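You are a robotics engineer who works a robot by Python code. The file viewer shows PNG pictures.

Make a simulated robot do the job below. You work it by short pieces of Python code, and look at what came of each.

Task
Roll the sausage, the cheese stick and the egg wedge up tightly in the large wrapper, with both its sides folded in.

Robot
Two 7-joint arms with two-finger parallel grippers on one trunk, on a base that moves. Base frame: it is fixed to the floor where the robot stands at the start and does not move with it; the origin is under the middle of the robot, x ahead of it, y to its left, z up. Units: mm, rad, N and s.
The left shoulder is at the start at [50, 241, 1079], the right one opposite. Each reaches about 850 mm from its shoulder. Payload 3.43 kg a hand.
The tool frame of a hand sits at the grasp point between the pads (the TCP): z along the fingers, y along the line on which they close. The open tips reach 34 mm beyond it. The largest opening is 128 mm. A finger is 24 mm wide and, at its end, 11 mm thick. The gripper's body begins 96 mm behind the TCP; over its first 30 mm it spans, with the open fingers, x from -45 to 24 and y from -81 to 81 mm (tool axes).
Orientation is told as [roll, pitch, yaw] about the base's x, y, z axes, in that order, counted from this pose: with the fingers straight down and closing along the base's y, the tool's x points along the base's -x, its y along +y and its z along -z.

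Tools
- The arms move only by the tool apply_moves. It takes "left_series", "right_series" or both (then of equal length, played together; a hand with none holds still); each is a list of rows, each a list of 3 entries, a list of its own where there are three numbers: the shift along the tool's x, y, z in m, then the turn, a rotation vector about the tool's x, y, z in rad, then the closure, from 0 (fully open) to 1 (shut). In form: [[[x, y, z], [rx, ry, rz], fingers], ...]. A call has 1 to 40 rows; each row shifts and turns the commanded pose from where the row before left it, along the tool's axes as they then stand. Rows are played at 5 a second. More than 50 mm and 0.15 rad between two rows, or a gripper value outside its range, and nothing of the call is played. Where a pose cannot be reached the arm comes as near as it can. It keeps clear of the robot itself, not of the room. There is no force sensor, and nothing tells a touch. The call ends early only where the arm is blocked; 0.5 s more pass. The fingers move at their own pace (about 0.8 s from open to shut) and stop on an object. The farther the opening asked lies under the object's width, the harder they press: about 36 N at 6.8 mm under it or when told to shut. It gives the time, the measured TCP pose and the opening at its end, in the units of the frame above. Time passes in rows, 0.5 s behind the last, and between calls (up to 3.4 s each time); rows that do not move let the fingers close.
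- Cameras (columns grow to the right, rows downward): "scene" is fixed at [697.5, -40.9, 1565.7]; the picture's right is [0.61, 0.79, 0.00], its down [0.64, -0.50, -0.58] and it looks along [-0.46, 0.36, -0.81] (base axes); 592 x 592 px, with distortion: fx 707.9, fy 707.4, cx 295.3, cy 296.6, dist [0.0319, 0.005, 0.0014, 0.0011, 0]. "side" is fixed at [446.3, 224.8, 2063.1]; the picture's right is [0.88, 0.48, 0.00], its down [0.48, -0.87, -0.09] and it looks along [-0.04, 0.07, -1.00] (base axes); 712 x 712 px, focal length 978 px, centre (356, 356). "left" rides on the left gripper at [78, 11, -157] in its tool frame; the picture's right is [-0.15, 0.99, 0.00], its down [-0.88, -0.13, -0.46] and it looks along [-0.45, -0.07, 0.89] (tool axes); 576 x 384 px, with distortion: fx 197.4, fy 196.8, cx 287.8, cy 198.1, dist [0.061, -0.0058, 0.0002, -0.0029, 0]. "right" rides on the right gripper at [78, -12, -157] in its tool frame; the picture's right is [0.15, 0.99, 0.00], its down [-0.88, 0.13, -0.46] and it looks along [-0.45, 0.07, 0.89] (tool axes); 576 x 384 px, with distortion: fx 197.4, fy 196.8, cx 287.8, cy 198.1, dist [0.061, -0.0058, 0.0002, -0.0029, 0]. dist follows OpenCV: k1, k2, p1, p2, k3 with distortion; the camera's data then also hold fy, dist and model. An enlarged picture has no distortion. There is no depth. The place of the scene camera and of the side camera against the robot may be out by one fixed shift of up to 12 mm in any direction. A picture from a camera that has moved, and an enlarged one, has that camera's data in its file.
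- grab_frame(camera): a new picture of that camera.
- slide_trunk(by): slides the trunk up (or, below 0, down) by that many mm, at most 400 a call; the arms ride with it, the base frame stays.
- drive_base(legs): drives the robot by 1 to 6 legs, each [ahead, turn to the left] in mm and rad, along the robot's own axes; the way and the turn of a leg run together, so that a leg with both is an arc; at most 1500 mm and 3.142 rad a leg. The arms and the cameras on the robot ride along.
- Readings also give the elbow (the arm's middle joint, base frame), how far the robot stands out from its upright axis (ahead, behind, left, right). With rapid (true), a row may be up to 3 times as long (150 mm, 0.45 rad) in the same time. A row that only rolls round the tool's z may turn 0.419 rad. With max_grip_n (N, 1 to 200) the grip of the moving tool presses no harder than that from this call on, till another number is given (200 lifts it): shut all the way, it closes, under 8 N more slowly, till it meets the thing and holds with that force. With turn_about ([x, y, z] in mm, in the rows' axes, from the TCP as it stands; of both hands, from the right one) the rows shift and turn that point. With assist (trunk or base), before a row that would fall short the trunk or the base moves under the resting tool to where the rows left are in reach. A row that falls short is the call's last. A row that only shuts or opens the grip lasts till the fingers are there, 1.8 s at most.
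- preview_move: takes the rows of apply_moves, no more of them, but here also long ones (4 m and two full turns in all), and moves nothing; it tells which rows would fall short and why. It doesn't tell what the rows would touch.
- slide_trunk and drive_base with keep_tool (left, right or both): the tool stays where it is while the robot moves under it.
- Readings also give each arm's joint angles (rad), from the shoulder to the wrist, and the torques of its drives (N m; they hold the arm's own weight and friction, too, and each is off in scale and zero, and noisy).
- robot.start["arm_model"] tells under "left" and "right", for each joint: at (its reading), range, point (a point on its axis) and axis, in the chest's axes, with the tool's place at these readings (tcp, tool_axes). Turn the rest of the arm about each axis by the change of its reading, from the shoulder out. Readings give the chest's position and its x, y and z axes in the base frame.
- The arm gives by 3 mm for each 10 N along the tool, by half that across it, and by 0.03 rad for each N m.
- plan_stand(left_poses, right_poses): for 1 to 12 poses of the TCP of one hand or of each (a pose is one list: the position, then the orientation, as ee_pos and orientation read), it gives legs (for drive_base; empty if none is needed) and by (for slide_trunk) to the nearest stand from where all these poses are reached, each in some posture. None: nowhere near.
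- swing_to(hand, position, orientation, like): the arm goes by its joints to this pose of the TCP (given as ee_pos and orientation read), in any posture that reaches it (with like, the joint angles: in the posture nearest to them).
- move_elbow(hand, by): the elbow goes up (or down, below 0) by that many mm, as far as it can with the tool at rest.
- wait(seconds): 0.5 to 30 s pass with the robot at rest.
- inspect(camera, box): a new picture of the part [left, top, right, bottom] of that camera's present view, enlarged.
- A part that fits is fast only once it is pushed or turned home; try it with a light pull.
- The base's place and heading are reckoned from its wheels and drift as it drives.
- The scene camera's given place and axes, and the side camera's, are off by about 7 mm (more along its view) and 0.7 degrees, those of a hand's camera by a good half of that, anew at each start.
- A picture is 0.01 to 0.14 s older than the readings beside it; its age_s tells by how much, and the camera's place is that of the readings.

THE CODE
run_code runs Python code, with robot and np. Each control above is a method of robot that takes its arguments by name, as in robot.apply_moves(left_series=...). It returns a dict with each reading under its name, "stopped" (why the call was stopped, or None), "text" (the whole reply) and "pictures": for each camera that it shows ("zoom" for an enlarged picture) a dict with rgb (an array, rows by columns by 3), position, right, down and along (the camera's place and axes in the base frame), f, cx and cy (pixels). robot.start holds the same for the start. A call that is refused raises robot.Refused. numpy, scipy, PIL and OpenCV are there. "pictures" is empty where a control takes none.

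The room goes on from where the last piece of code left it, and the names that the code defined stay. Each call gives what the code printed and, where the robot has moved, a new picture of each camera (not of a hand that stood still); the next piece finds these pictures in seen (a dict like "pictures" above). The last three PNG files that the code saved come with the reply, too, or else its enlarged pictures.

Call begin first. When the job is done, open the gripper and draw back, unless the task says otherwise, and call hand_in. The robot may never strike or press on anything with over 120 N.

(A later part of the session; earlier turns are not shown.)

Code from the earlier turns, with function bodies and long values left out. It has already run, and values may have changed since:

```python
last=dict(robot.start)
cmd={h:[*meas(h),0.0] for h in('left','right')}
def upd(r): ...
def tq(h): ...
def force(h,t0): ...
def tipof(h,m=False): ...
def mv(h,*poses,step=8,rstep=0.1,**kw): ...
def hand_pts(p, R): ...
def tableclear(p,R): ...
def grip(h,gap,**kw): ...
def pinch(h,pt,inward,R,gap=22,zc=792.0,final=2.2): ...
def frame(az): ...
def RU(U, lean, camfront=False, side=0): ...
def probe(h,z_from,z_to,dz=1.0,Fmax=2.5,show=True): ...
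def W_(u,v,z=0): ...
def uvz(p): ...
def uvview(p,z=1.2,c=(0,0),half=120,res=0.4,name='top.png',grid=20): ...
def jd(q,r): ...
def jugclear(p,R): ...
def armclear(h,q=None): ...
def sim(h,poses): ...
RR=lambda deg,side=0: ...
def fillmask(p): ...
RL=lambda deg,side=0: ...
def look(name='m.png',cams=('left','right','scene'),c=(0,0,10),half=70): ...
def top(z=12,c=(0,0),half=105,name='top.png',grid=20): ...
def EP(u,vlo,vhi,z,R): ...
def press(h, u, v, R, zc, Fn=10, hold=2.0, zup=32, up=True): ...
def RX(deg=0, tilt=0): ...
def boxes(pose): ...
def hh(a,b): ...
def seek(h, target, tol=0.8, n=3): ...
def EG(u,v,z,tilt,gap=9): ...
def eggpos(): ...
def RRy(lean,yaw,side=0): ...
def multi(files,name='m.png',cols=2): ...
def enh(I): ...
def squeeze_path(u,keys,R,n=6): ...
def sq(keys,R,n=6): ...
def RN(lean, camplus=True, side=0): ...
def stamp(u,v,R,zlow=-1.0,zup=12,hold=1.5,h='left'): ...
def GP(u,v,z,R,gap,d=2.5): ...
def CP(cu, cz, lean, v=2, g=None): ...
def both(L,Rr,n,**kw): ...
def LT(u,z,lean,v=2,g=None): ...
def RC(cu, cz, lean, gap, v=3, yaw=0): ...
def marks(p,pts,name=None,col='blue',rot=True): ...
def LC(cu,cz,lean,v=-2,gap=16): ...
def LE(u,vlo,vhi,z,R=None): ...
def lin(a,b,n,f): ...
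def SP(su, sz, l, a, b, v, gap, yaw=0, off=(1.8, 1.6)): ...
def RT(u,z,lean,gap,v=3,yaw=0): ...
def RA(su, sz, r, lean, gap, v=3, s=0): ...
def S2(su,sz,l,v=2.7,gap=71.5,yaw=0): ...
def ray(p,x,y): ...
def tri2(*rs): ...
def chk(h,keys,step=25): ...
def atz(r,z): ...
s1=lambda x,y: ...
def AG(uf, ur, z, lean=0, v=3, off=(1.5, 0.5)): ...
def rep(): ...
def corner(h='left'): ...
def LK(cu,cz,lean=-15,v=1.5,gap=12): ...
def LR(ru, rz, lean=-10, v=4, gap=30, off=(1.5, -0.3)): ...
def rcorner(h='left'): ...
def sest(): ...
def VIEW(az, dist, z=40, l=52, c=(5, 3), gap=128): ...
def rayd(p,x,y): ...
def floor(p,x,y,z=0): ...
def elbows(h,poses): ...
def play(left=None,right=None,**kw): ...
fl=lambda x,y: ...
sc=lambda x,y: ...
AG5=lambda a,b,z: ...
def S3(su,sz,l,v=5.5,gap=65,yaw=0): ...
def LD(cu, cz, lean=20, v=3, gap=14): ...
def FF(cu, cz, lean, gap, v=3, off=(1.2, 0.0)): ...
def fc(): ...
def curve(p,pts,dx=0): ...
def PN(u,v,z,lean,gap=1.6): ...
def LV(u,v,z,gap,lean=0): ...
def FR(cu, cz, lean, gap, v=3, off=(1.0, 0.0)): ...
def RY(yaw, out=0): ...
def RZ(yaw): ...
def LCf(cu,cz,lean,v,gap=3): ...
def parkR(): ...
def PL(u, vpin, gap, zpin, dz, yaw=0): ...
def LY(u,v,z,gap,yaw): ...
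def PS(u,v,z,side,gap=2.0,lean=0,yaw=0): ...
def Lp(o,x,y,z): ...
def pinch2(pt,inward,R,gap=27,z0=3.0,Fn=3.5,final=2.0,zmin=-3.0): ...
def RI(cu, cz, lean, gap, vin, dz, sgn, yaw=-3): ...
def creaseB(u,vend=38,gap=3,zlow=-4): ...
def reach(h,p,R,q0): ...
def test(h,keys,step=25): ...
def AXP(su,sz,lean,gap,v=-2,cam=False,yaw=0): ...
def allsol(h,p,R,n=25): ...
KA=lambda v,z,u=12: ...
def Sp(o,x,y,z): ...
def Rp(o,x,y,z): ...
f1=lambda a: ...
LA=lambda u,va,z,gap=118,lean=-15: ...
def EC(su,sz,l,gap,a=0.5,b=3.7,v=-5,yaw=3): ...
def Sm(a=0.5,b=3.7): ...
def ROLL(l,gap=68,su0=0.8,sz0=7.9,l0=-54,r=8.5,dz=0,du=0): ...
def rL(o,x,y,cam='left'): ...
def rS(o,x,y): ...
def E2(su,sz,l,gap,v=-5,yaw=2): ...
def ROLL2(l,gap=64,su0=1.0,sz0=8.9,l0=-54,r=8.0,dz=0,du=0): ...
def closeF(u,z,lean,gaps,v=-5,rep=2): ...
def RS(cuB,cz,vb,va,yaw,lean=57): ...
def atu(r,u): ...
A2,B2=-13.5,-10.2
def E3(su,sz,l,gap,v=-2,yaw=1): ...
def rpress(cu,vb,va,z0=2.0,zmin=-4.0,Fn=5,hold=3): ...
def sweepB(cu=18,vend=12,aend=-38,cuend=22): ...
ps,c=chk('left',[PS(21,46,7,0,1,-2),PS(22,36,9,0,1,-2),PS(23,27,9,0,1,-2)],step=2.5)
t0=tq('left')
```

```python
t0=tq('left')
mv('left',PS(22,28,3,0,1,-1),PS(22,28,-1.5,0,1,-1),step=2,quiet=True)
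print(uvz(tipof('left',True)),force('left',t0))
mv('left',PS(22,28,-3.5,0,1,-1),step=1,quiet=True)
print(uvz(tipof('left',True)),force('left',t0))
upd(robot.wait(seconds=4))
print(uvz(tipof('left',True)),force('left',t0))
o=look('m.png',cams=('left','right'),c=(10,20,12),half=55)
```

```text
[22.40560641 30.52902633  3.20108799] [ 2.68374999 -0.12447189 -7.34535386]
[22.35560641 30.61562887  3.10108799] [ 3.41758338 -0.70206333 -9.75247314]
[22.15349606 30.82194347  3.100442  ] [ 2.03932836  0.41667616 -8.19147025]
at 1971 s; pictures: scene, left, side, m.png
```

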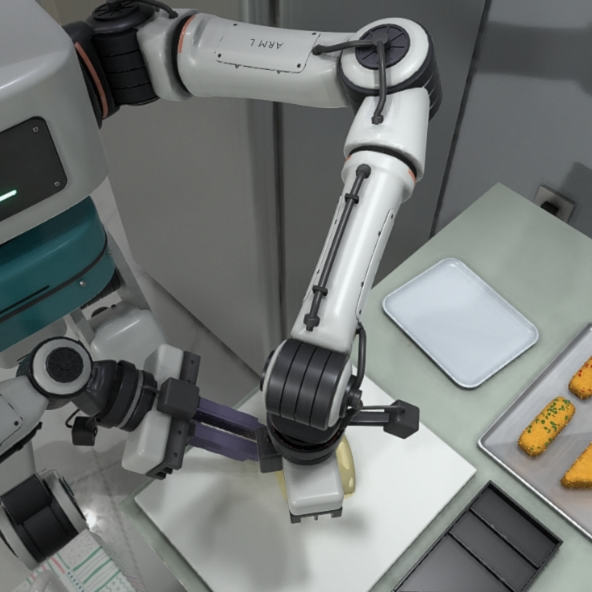

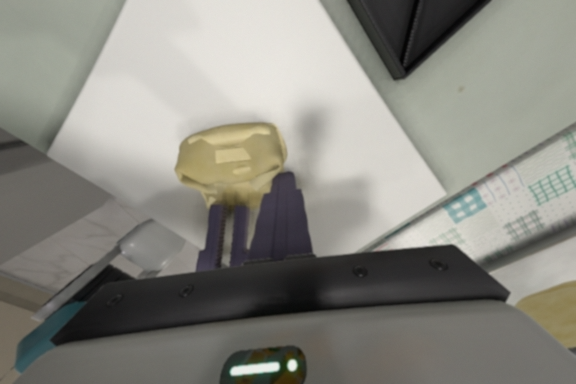

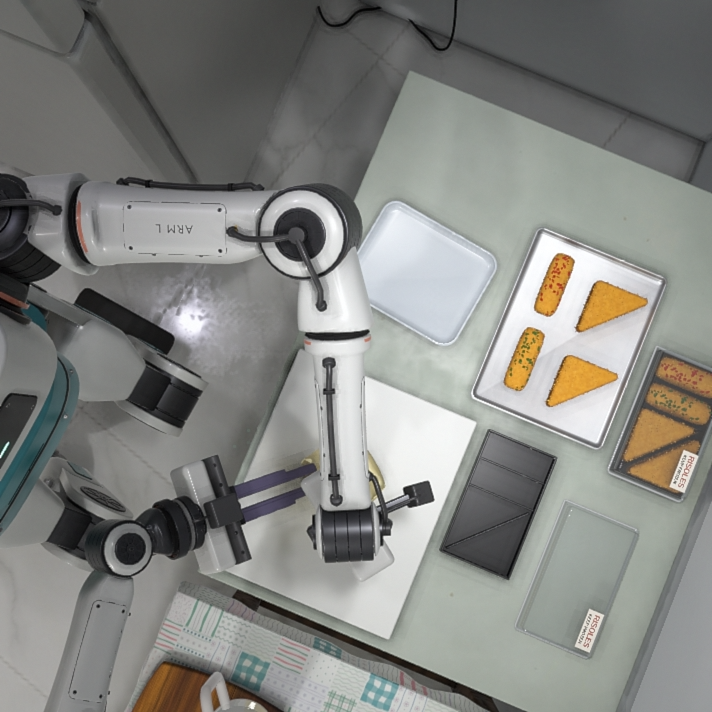

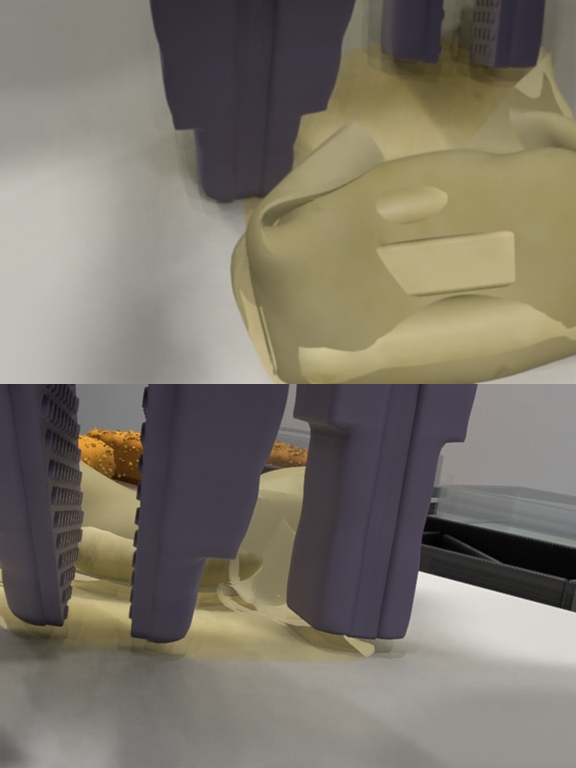

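```python
upd(robot.wait(seconds=8))
mv('left',PS(22,28,4,0,1,-1),PS(23,28,14,0,1,-1),step=1.5,quiet=True)
o=look('m1.png',cams=('left','right'),c=(10,20,12),half=55)
mv('left',PS(22,30,45,0,1,-2),step=3,quiet=True)
ps,c=chk('left',[PS(-40,36,70,0,1,-16)],step=10);print(c);play(left=ps,quiet=True)
o=look('m.png',c=(0,0,12),half=75)
top(12,(5,-5),80,'top.png',10);
```

```text
(247, 30, 168, 171)
at 1987 s; pictures: scene, left, side, m1.png, m.png, top.png
```

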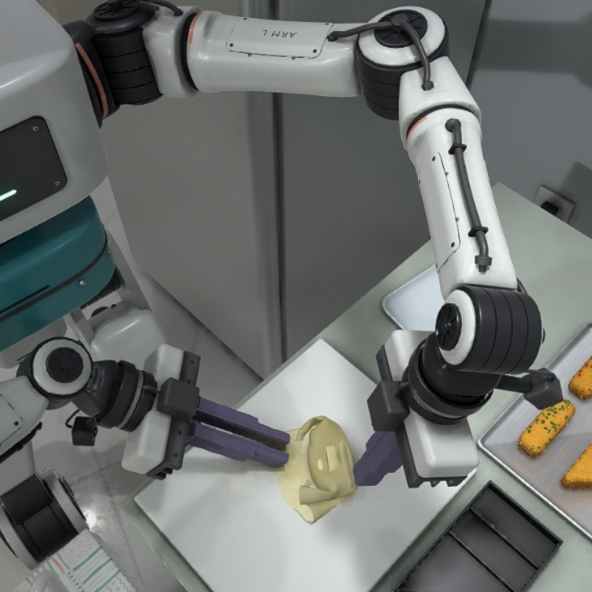

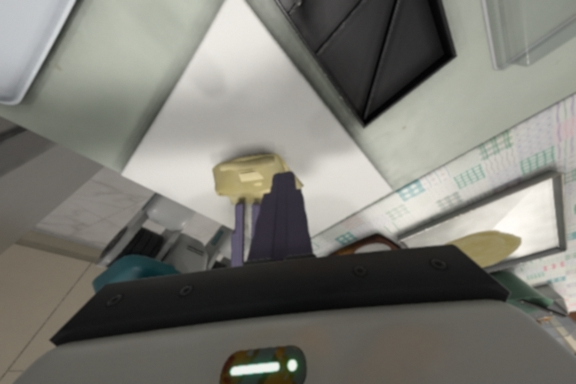

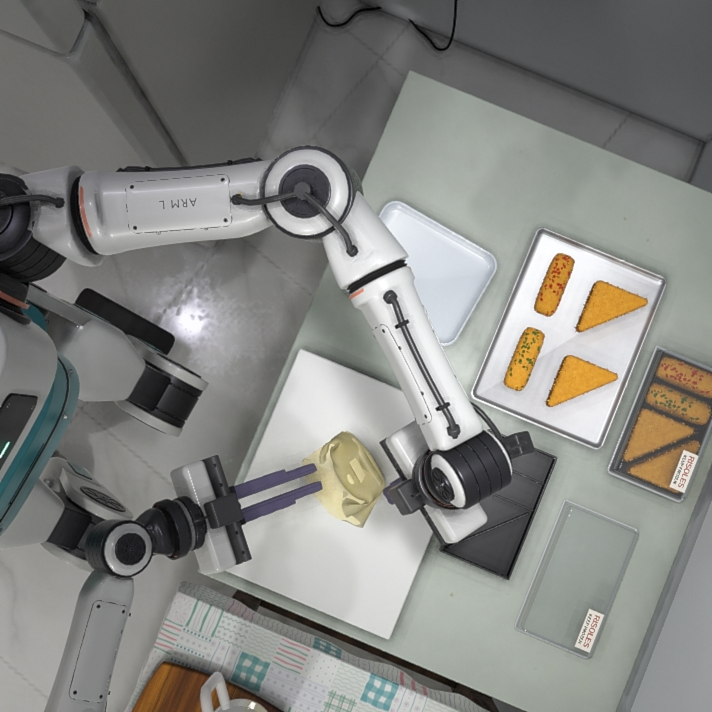

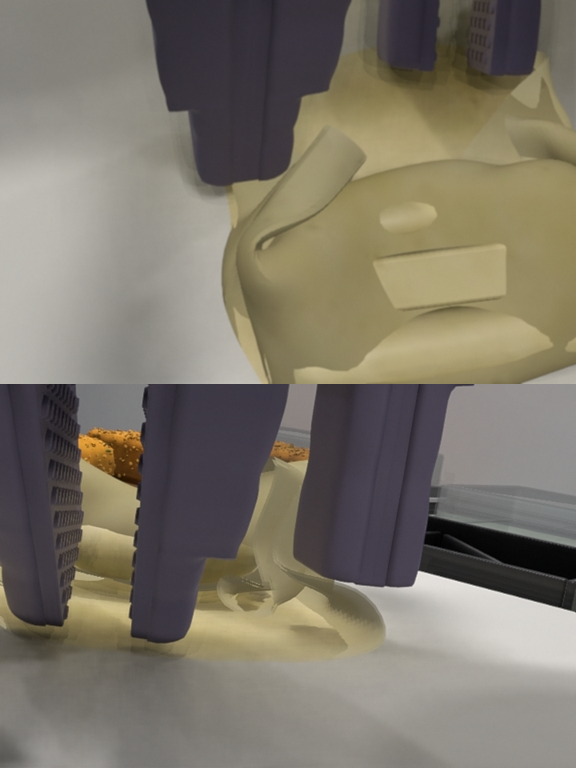

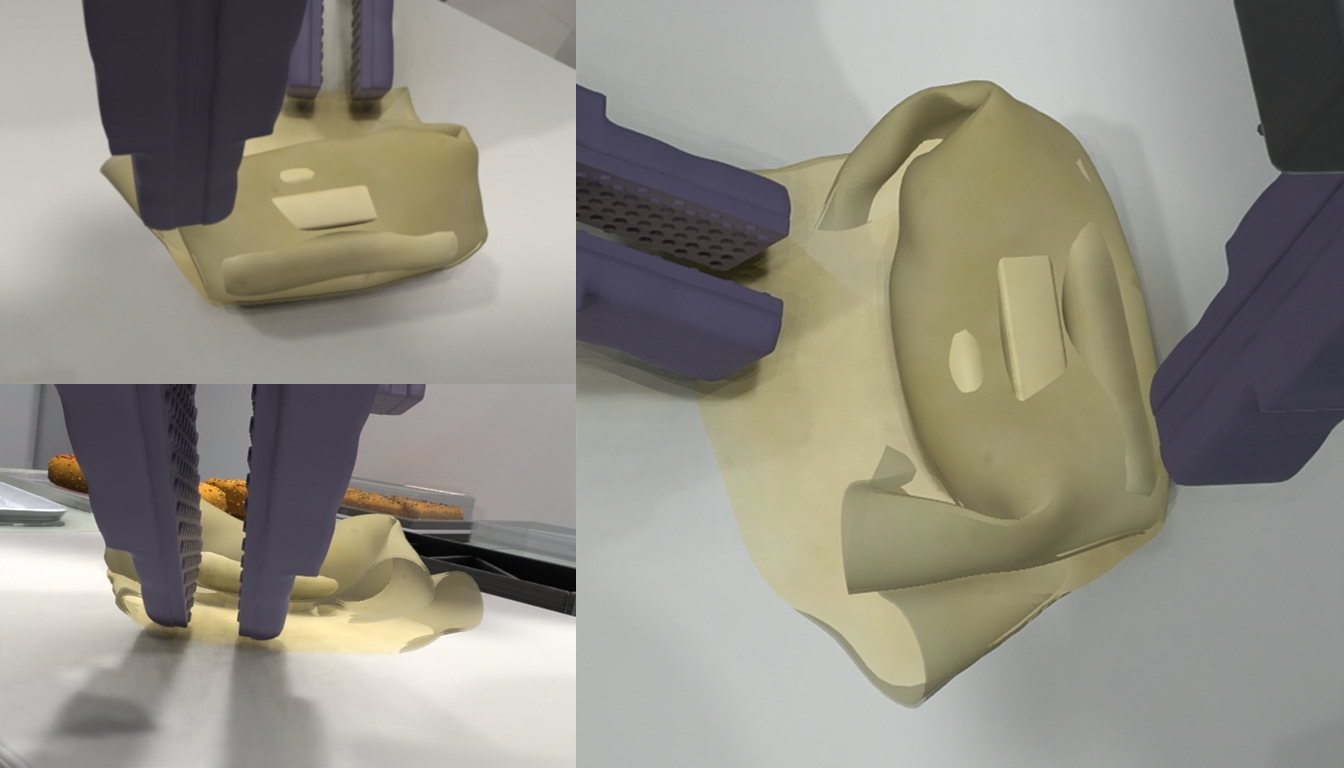

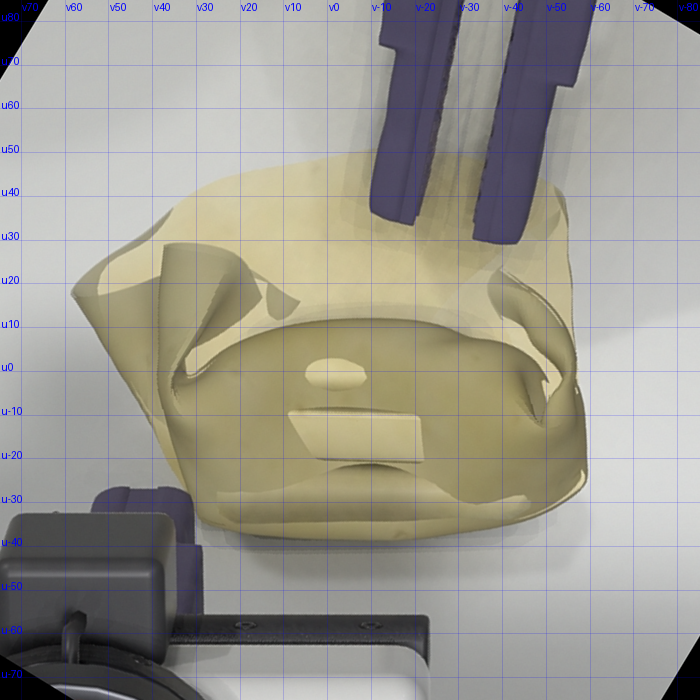

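```python
mv('left',PS(-60,10,75,0,1,-25),step=12,quiet=True)
t=uvz(tipof('right'))
mv('right',RC(43,12,56,12,v=-30,yaw=-12),step=3,quiet=True)
sweepB(cu=18,vend=22,aend=-59,cuend=20)
o=look('m.png',c=(0,-5,12),half=75)
top(12,(5,-5),80,'top.png',10);
```

```text
(29, 73, 47, 17)
right gap 124.3
[-0.7  0.2  2.3]
at 2001 s; pictures: scene, right, left, side, m.png, top.png
```

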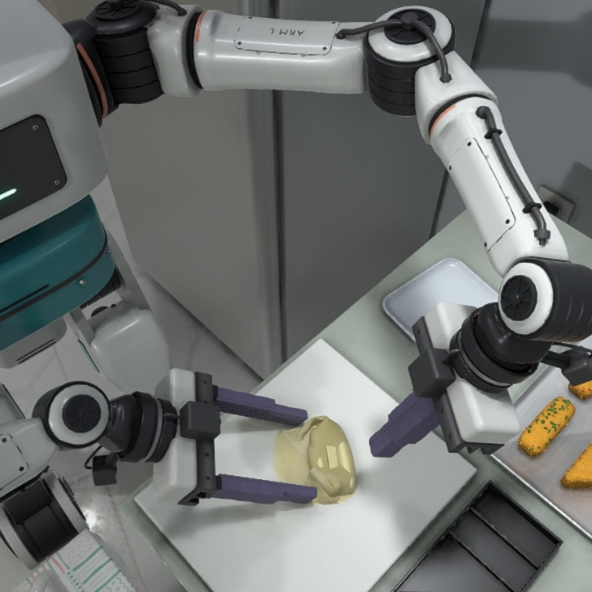

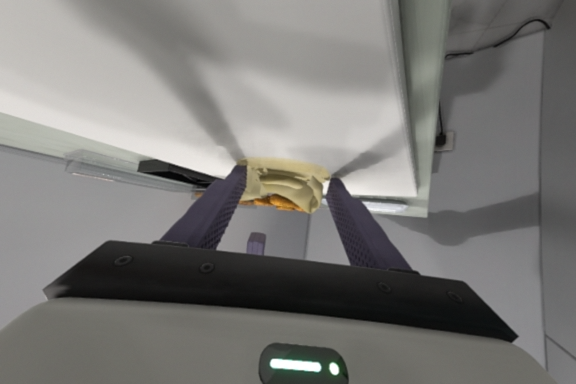

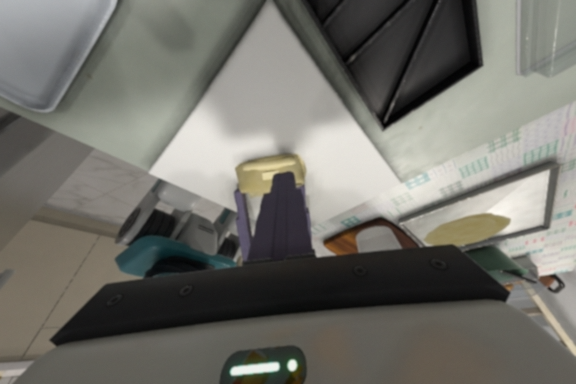

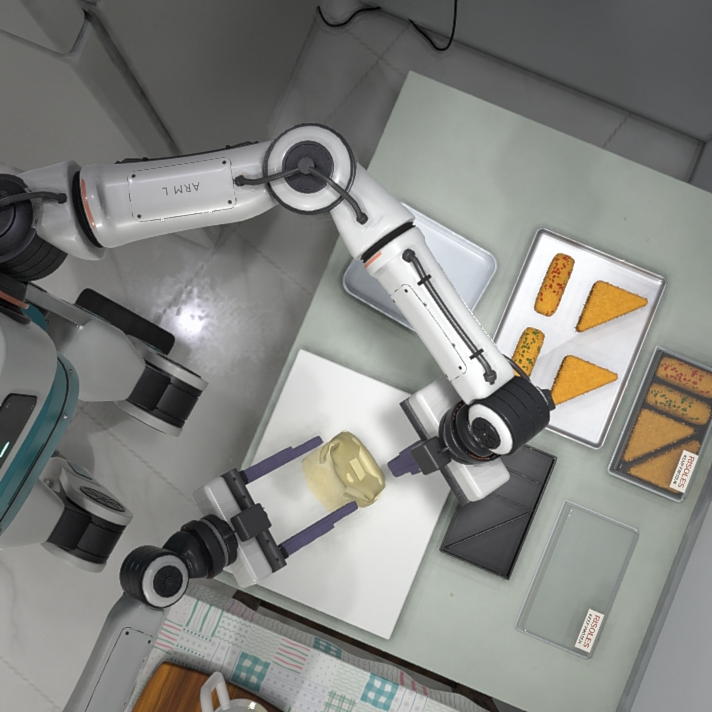

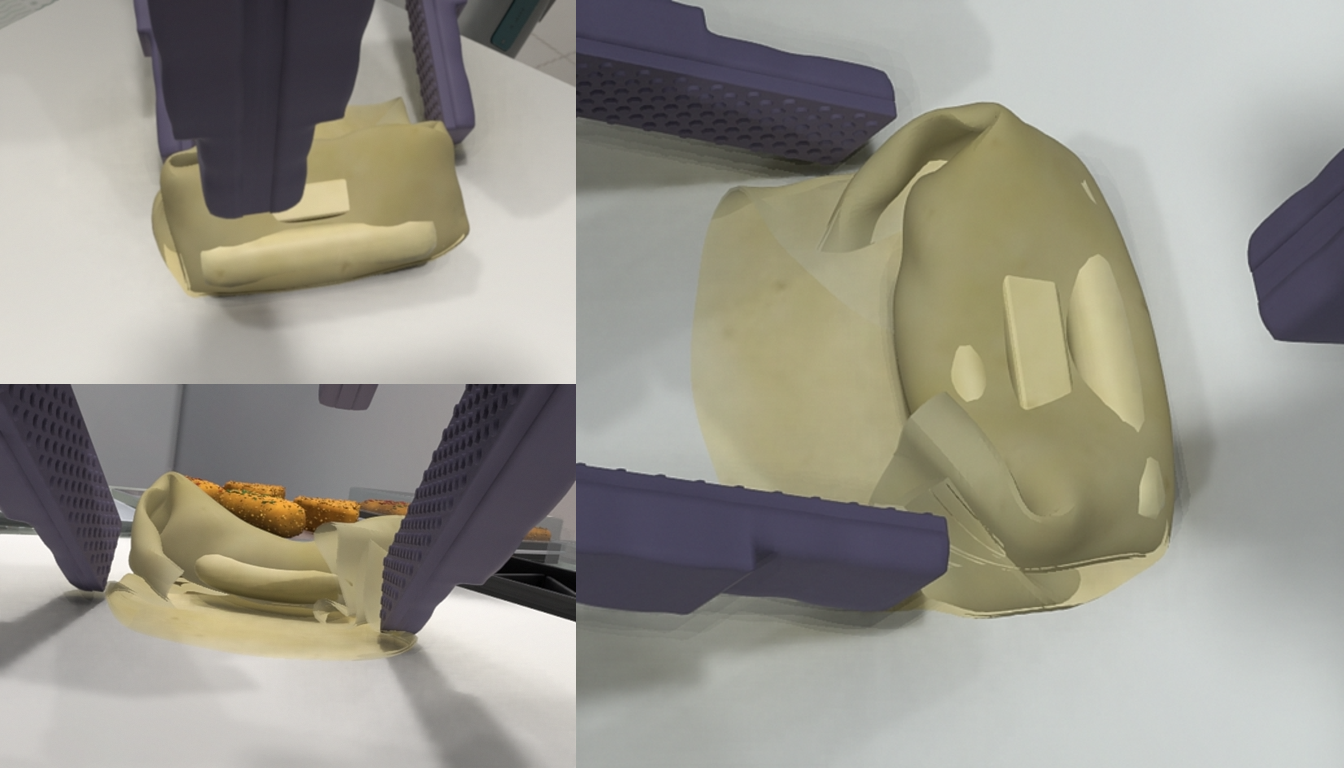

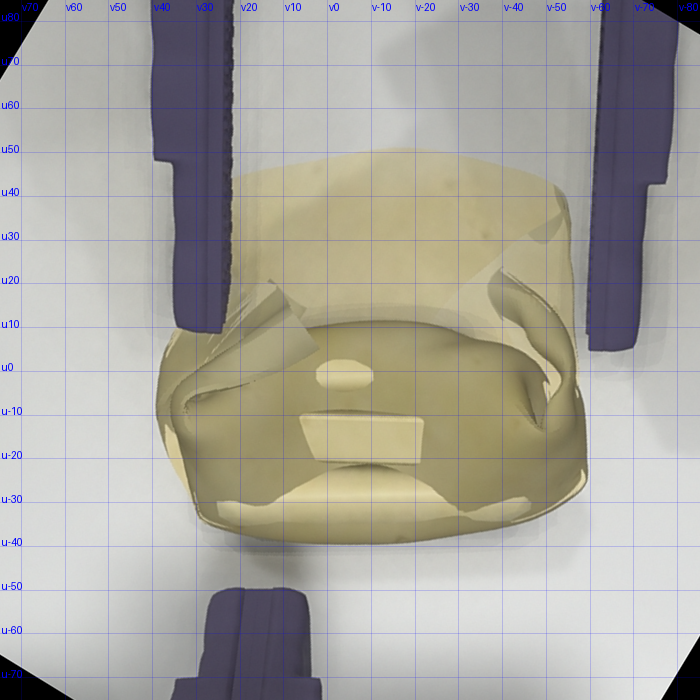

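```python
print(A2,B2)
mv('left',PS(-60,0,75,0,114,-35),step=10,quiet=True,max_grip_n=6)
grip('left',114)
ps,c=chk('left',[E3(-12,50,-52,114,v=-11),E3(0,24,-54,114,v=-11),E3(0,12.5,-54,114,v=-11)],step=6);print(c)
assert c[0]>10 and c[1]>6 and c[3]>5
play(left=ps,quiet=True)
Sm(A2,B2)
o=look('m.png',c=(-10,-10,12),half=75)
top(12,(-5,-10),80,'top.png',10);
```

```text
-13.5 -10.2
left gap 114.0
(435, 13, 282, 28)
lean -53.4 S [ 0.4 11. ] v -11.0 gap 114.0 low corner [-23.7   1.2]
at 2009 s; pictures: scene, left, side, m.png, top.png
```

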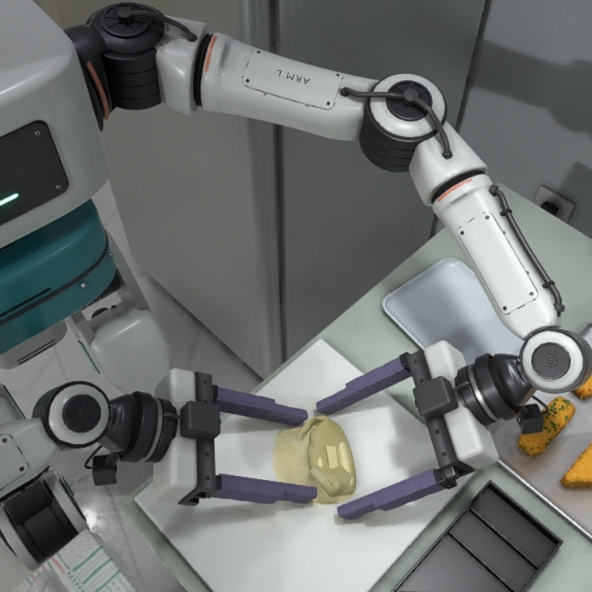

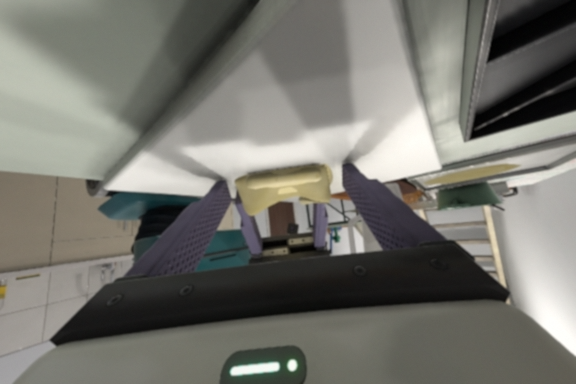

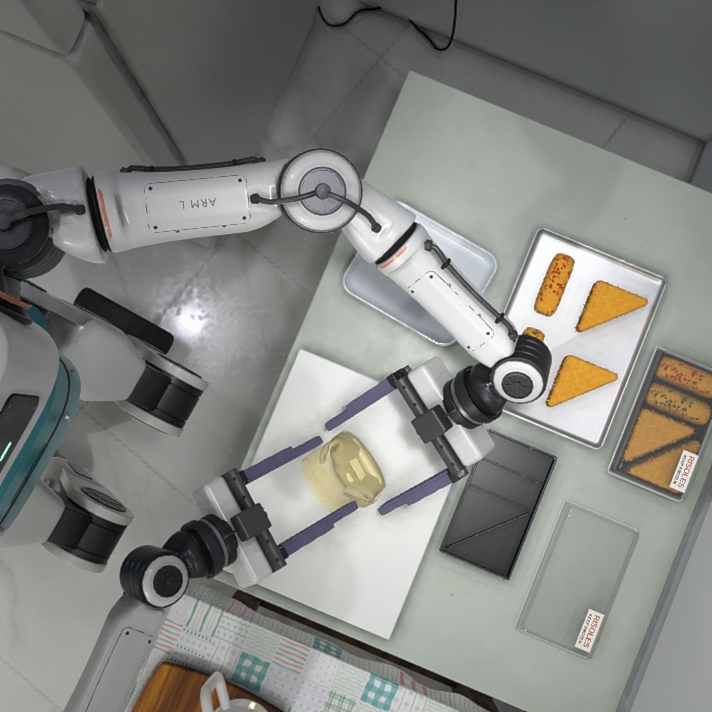

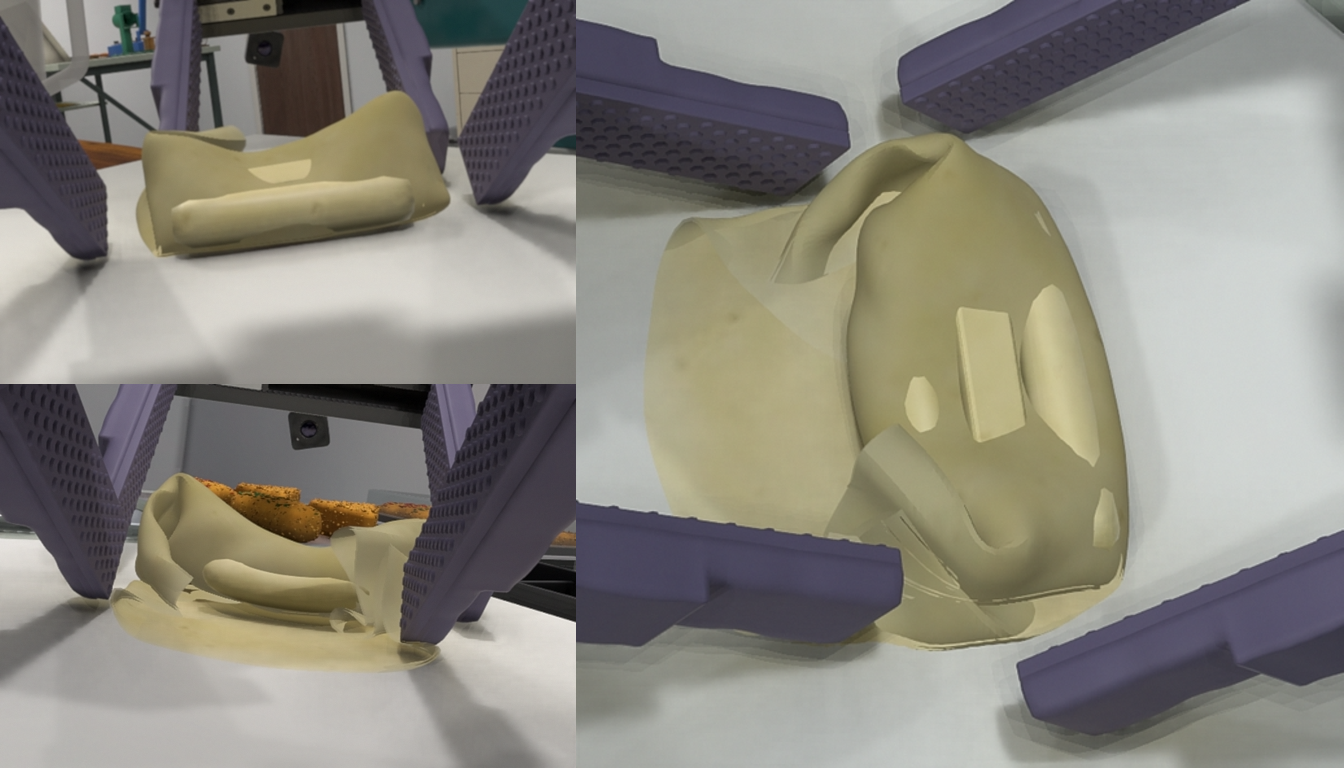

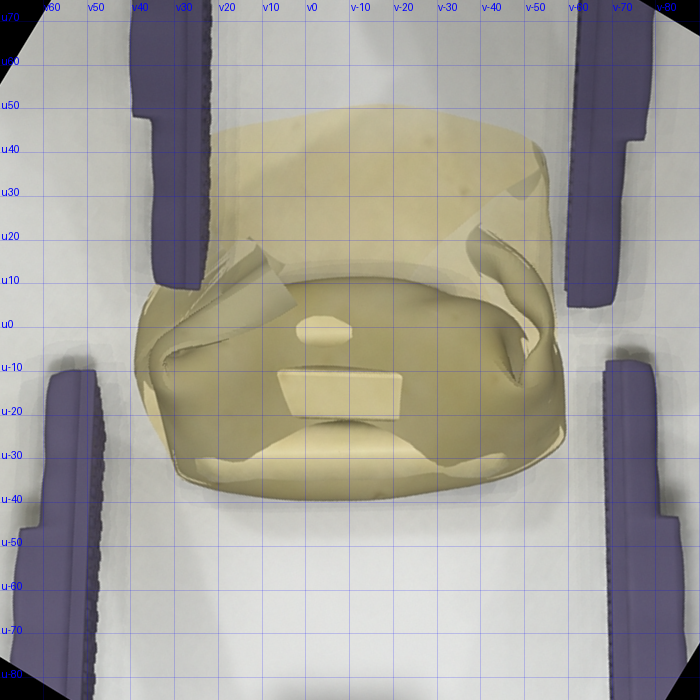

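```python
mv('left',E3(-1,14,-54,114,v=-11),step=2,quiet=True);Sm(A2,B2)
for g in (100,90,82):
    mv('left',E3(-1,14,-54,g,v=-11),quiet=True,max_grip_n=6);upd(robot.wait(seconds=0.6));Sm(A2,B2)
o=look('m.png',c=(-10,-10,12),half=70)
```

```text
lean -53.4 S [-0.3 12.7] v -10.1 gap 114.0 low corner [-24.4   2.9]
lean -53.4 S [-0.2 12.9] v -10.0 gap 101.0 low corner [-24.3   3.1]
lean -53.4 S [-0.1 12.6] v -10.2 gap 92.8 low corner [-24.2   2.8]
lean -53.4 S [-0.2 12.7] v -10.3 gap 81.9 low corner [-24.2   2.9]
at 2017 s; pictures: scene, left, side, m.png
```

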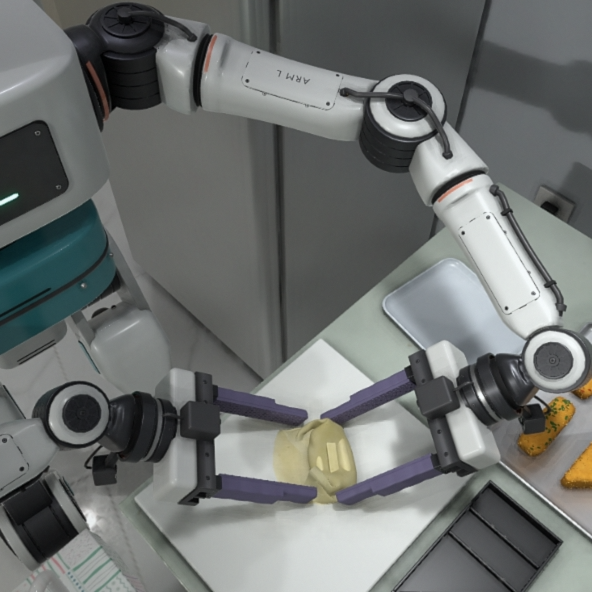

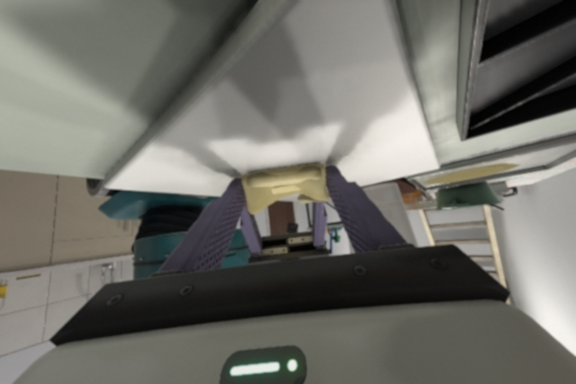

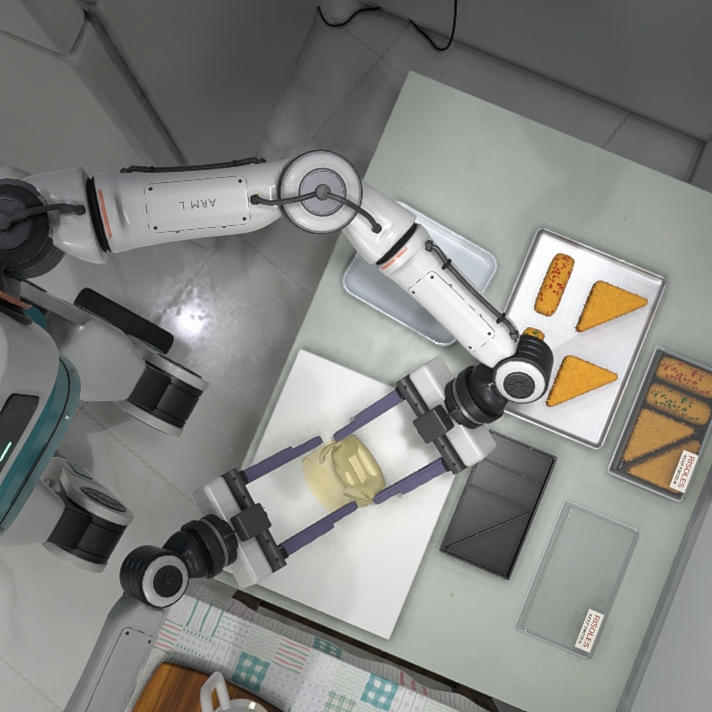

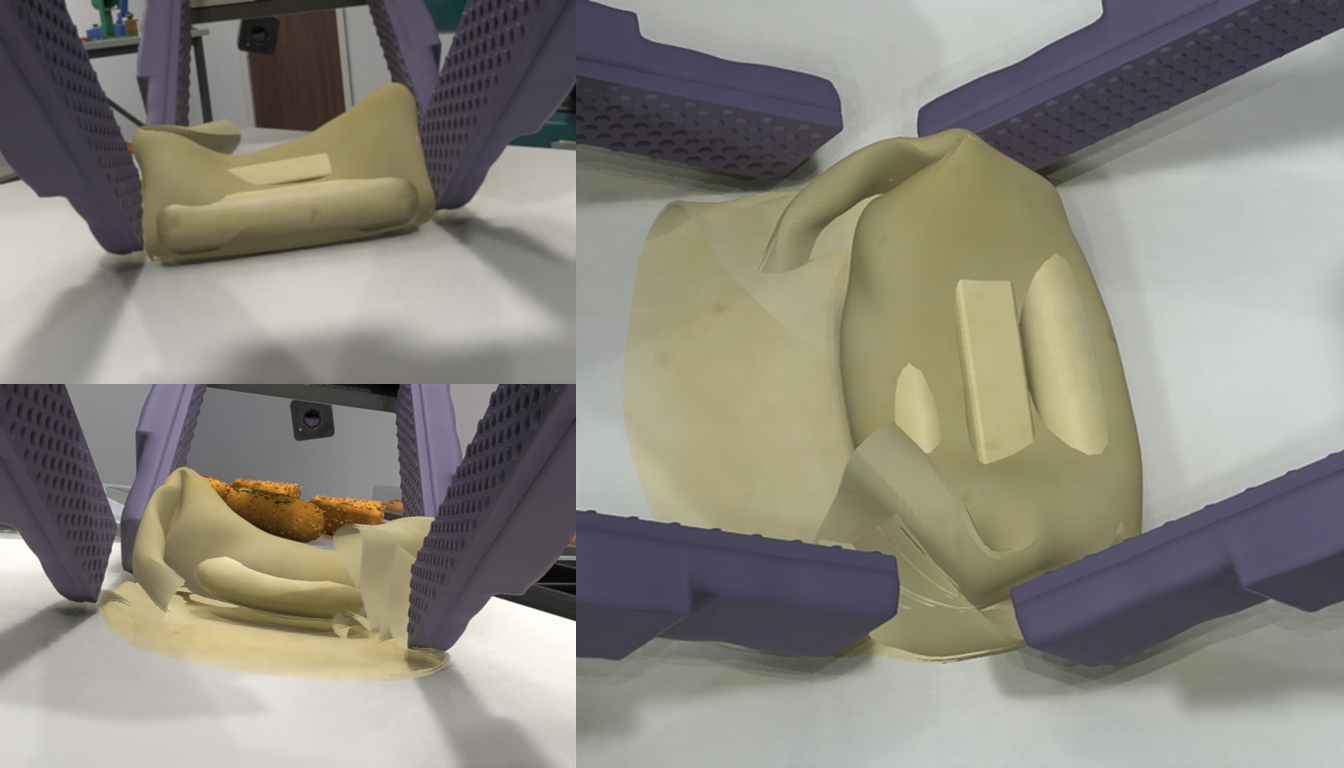

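```python
for g in (76,68):
    mv('left',E3(-1,14,-54,g,v=-11),quiet=True,max_grip_n=6);upd(robot.wait(seconds=0.8));Sm(A2,B2)
def E4(th,l,su0=-1.0,sz0=14.0,r=10.5,rho=29.0,gap=68,v=-11,dz=0,du=0):
    # roll angle th (deg) of the packet about the egg, hand lean l: the clamped sausage centre follows the packet
    t=np.radians(th);eg=np.array([su0+r*t,sz0])
    d0=np.array([-29.0-(-0.2),11-12.7])      # sausage from S at the start
    Rm=lambda a:np.array([[np.cos(a),np.sin(a)],[-np.sin(a),np.cos(a)]])
    sa=eg+Rm(t)@d0*(rho/29.0)+np.array([du,dz])
    s=sa-Rm(np.radians(l+54))@d0
    return E3(s[0],s[1],l,gap,v=v)
ks=[E4(th,-54+th) for th in np.arange(2.5,20.1,2.5)]
print([round(hh(tuple(cmd['right']),p)) for p in ks])
for th,l in [(30,-24),(40,-14),(45,-9),(55,-9),(65,-9),(70,-9),(80,-9),(70,-15),(80,-15),(90,-15),(70,-20),(80,-20)]:
    p=E4(th,l);print(th,l,uvz(p[0]+34*p[1][:,2]).round(1),round(hh(tuple(cmd['right']),p)),[round(hh(RS(c,0,22,-59,-2),p)) for c in (24,28,32)])
play(left=ks,quiet=True);Sm(A2,B2)
o=look('m.png',c=(-5,-10,15),half=70)
```

```text
lean -53.5 S [-0.1 13. ] v -10.5 gap 78.8 low corner [-24.1   3.2]
lean -53.5 S [-0.2 12.7] v -10.5 gap 75.2 low corner [-24.2   2.9]
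[14, 13, 12, 12, 11, 10, 9, 9]
30 -24 [-10.8 -11.   20.2] 6 [9, 12, 16]
40 -14 [ -7.3 -11.   22.6] 5 [7, 9, 12]
45 -9 [ -5.4 -11.   23.7] 4 [6, 8, 11]
55 -9 [  0.  -11.   27.2] 4 [6, 8, 10]
65 -9 [  6.1 -11.   30. ] 4 [5, 7, 9]
70 -9 [  9.3 -11.   31.1] 3 [5, 6, 8]
80 -9 [ 15.9 -11.   32.6] 1 [3, 5, 6]
70 -15 [ 10.  -11.   32.1] 4 [6, 8, 10]
80 -15 [ 16.6 -11.   33.7] 2 [4, 6, 8]
90 -15 [ 23.4 -11.   34.4] 0 [1, 3, 5]
70 -20 [ 10.5 -11.   33. ] 5 [7, 9, 11]
80 -20 [ 17.1 -11.   34.6] 3 [5, 7, 9]
lean -33.6 S [ 3.5 12.2] v -10.0 gap 75.2 low corner [-22.4  11.1]
at 2023 s; pictures: scene, left, side, m.png
```

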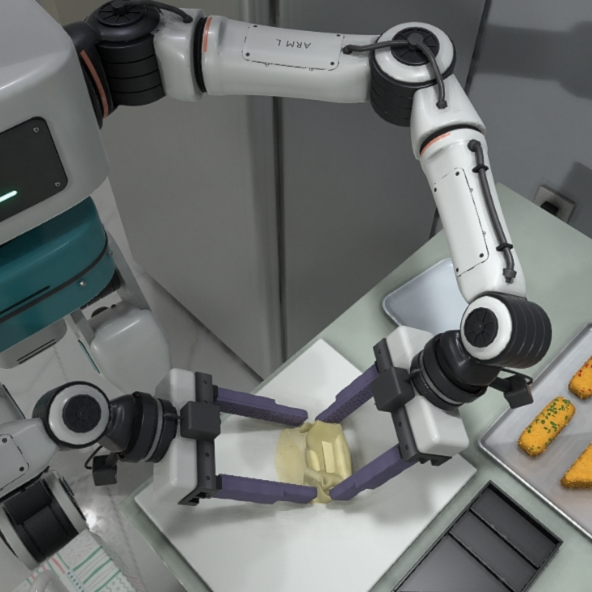

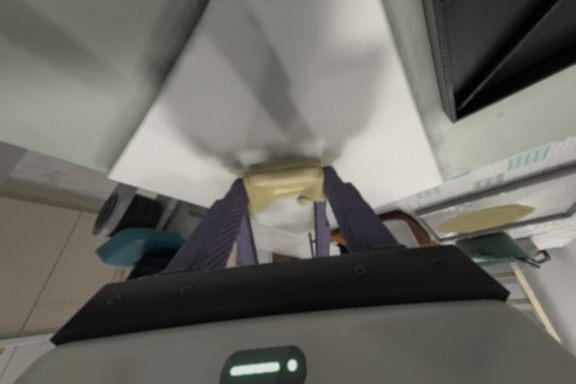

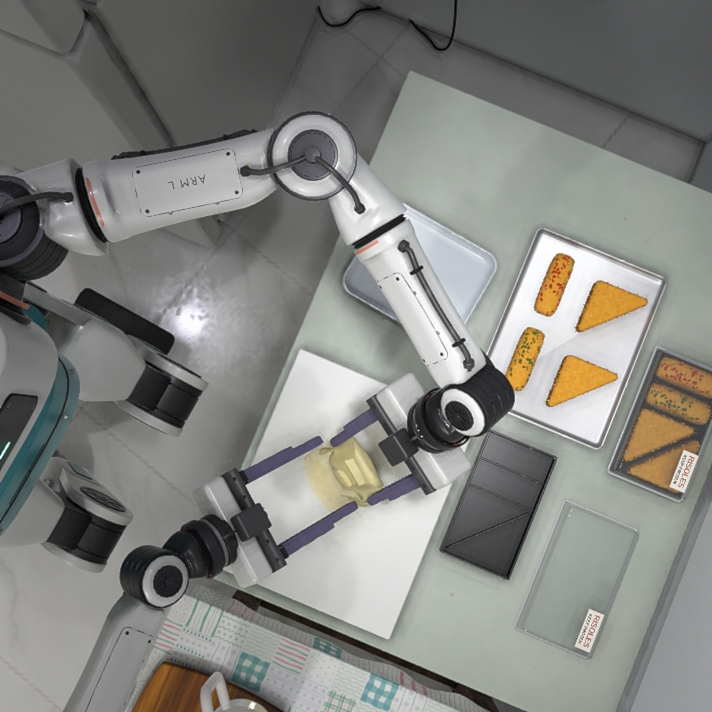

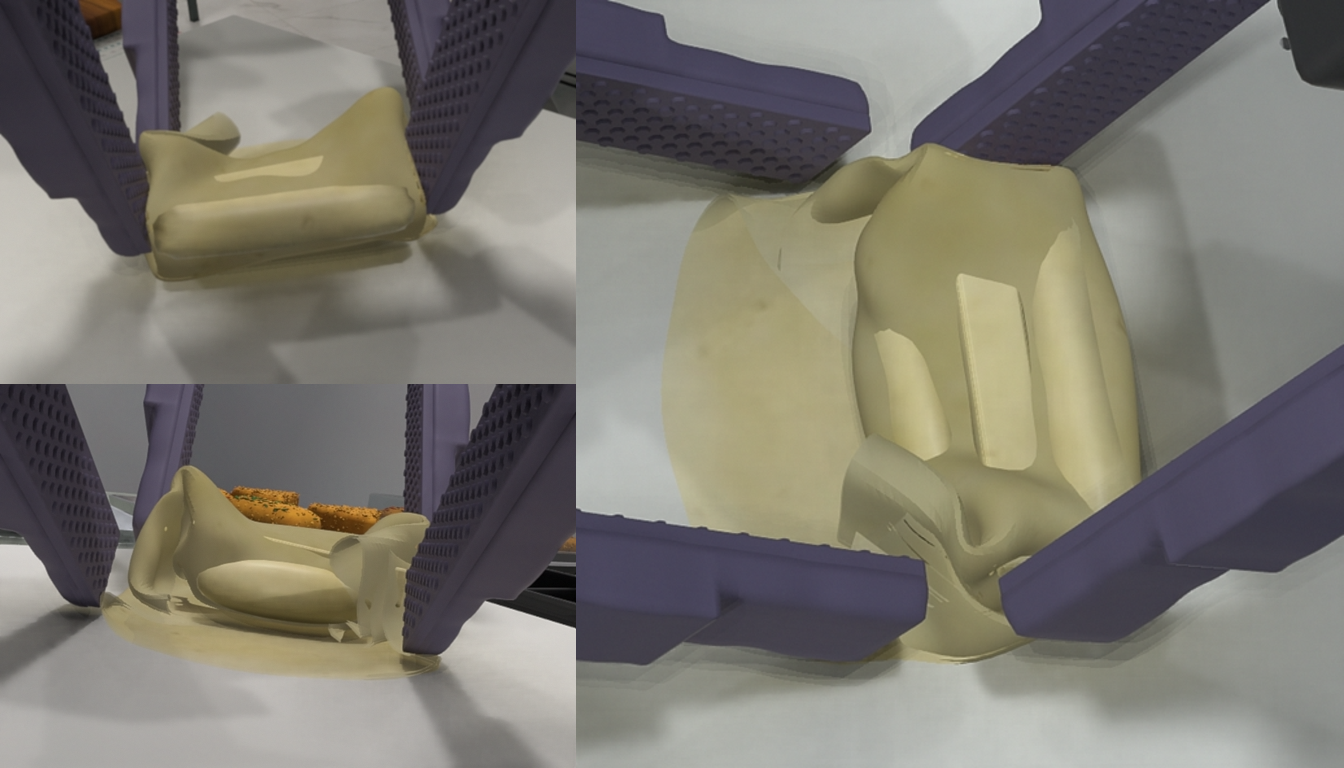

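```python
top(12,(0,-10),65,'top.png',10)
o=look('m.png',cams=('right','scene'),c=(5,-45,15),half=35)
o2=look('m2.png',cams=('right','scene'),c=(5,20,15),half=35)
```

```text
at 2023 s; pictures: top.png, m.png, m2.png
```

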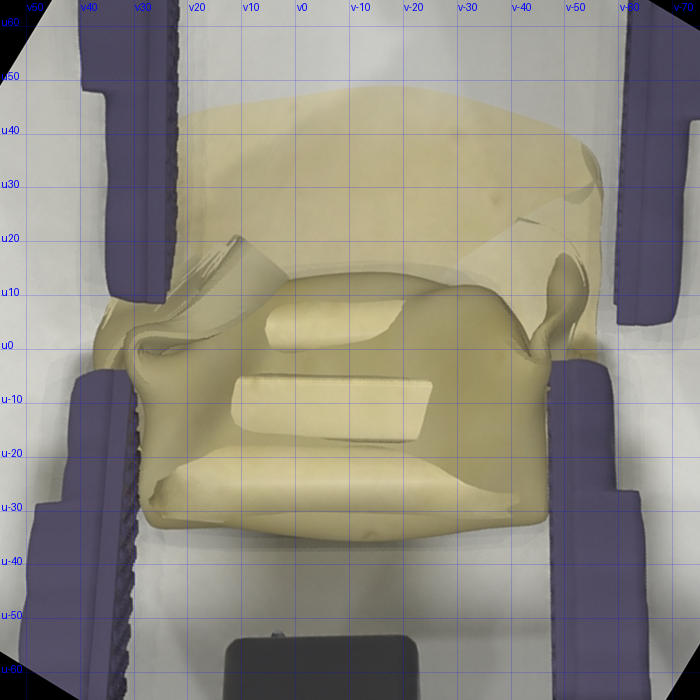

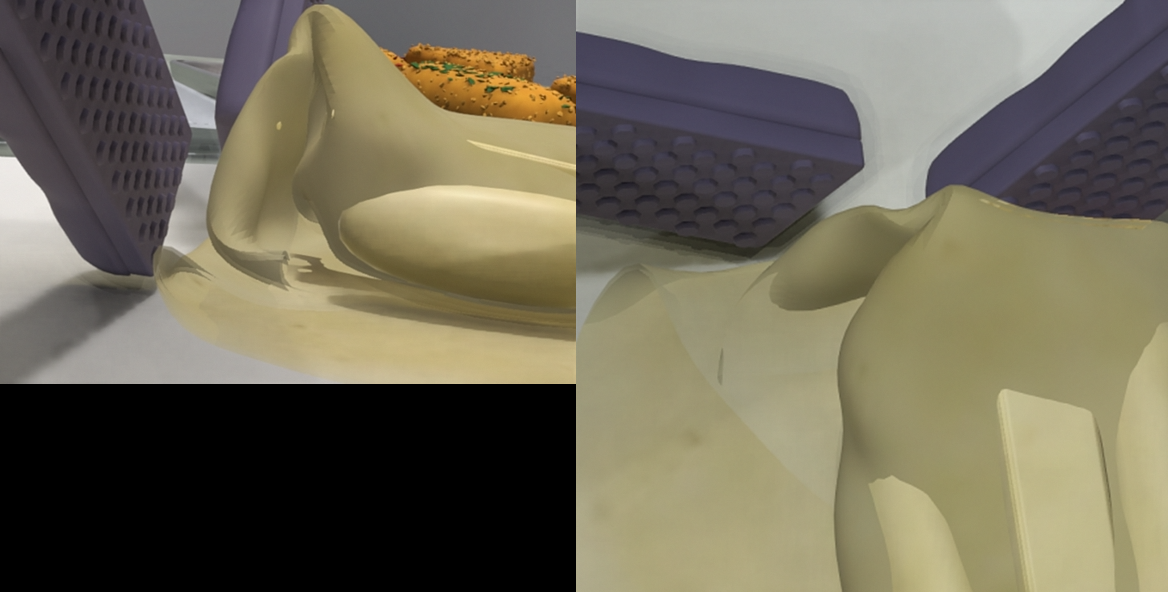

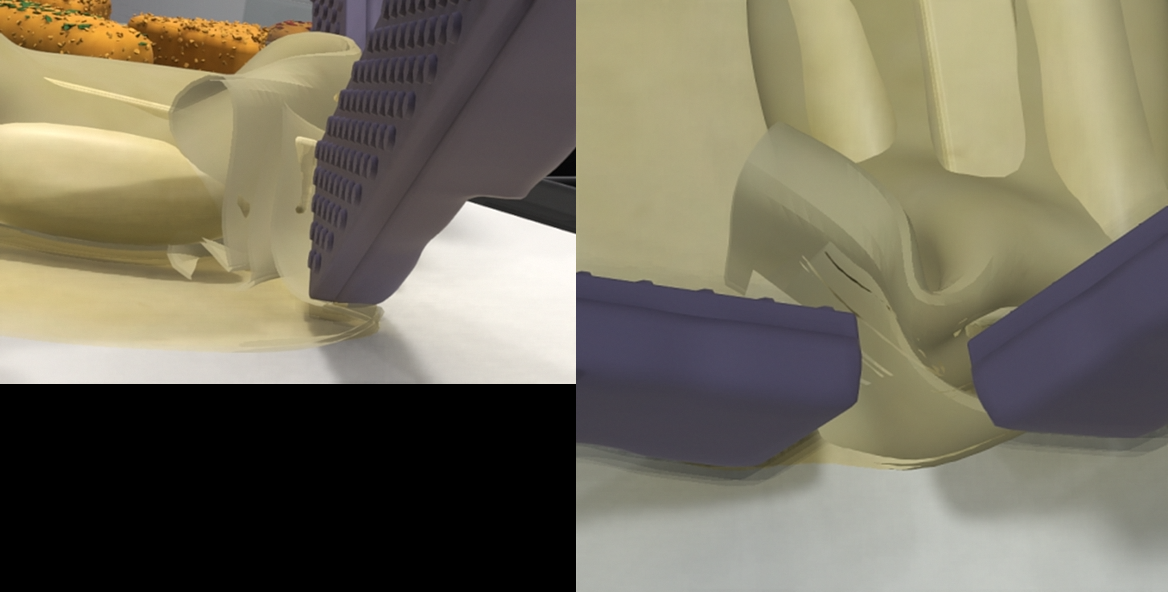

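```python
ths=np.arange(22.5,45.1,2.5)
L=[E4(th,-54+th) for th in ths]
Rr=[RS(20+5*(i+1)/len(ths),min(1.8,0.6*(i+1)),22,-59,-2) for i in range(len(ths))]
print([round(hh(a,b)) for a,b in zip(Rr,L)])
play(left=L,right=Rr,quiet=True);Sm(A2,B2)
print((uvz(tipof('right',True))-uvz(tipof('right'))).round(1))
o=look('m.png',c=(5,-10,18),half=65)
```

```text
[8, 8, 7, 7, 6, 6, 6, 5, 5, 5]
lean -8.6 S [ 7.5 12.7] v -9.6 gap 75.2 low corner [-16.5  22.7]
[1.  0.9 2.1]
at 2026 s; pictures: scene, right, left, side, m.png
```

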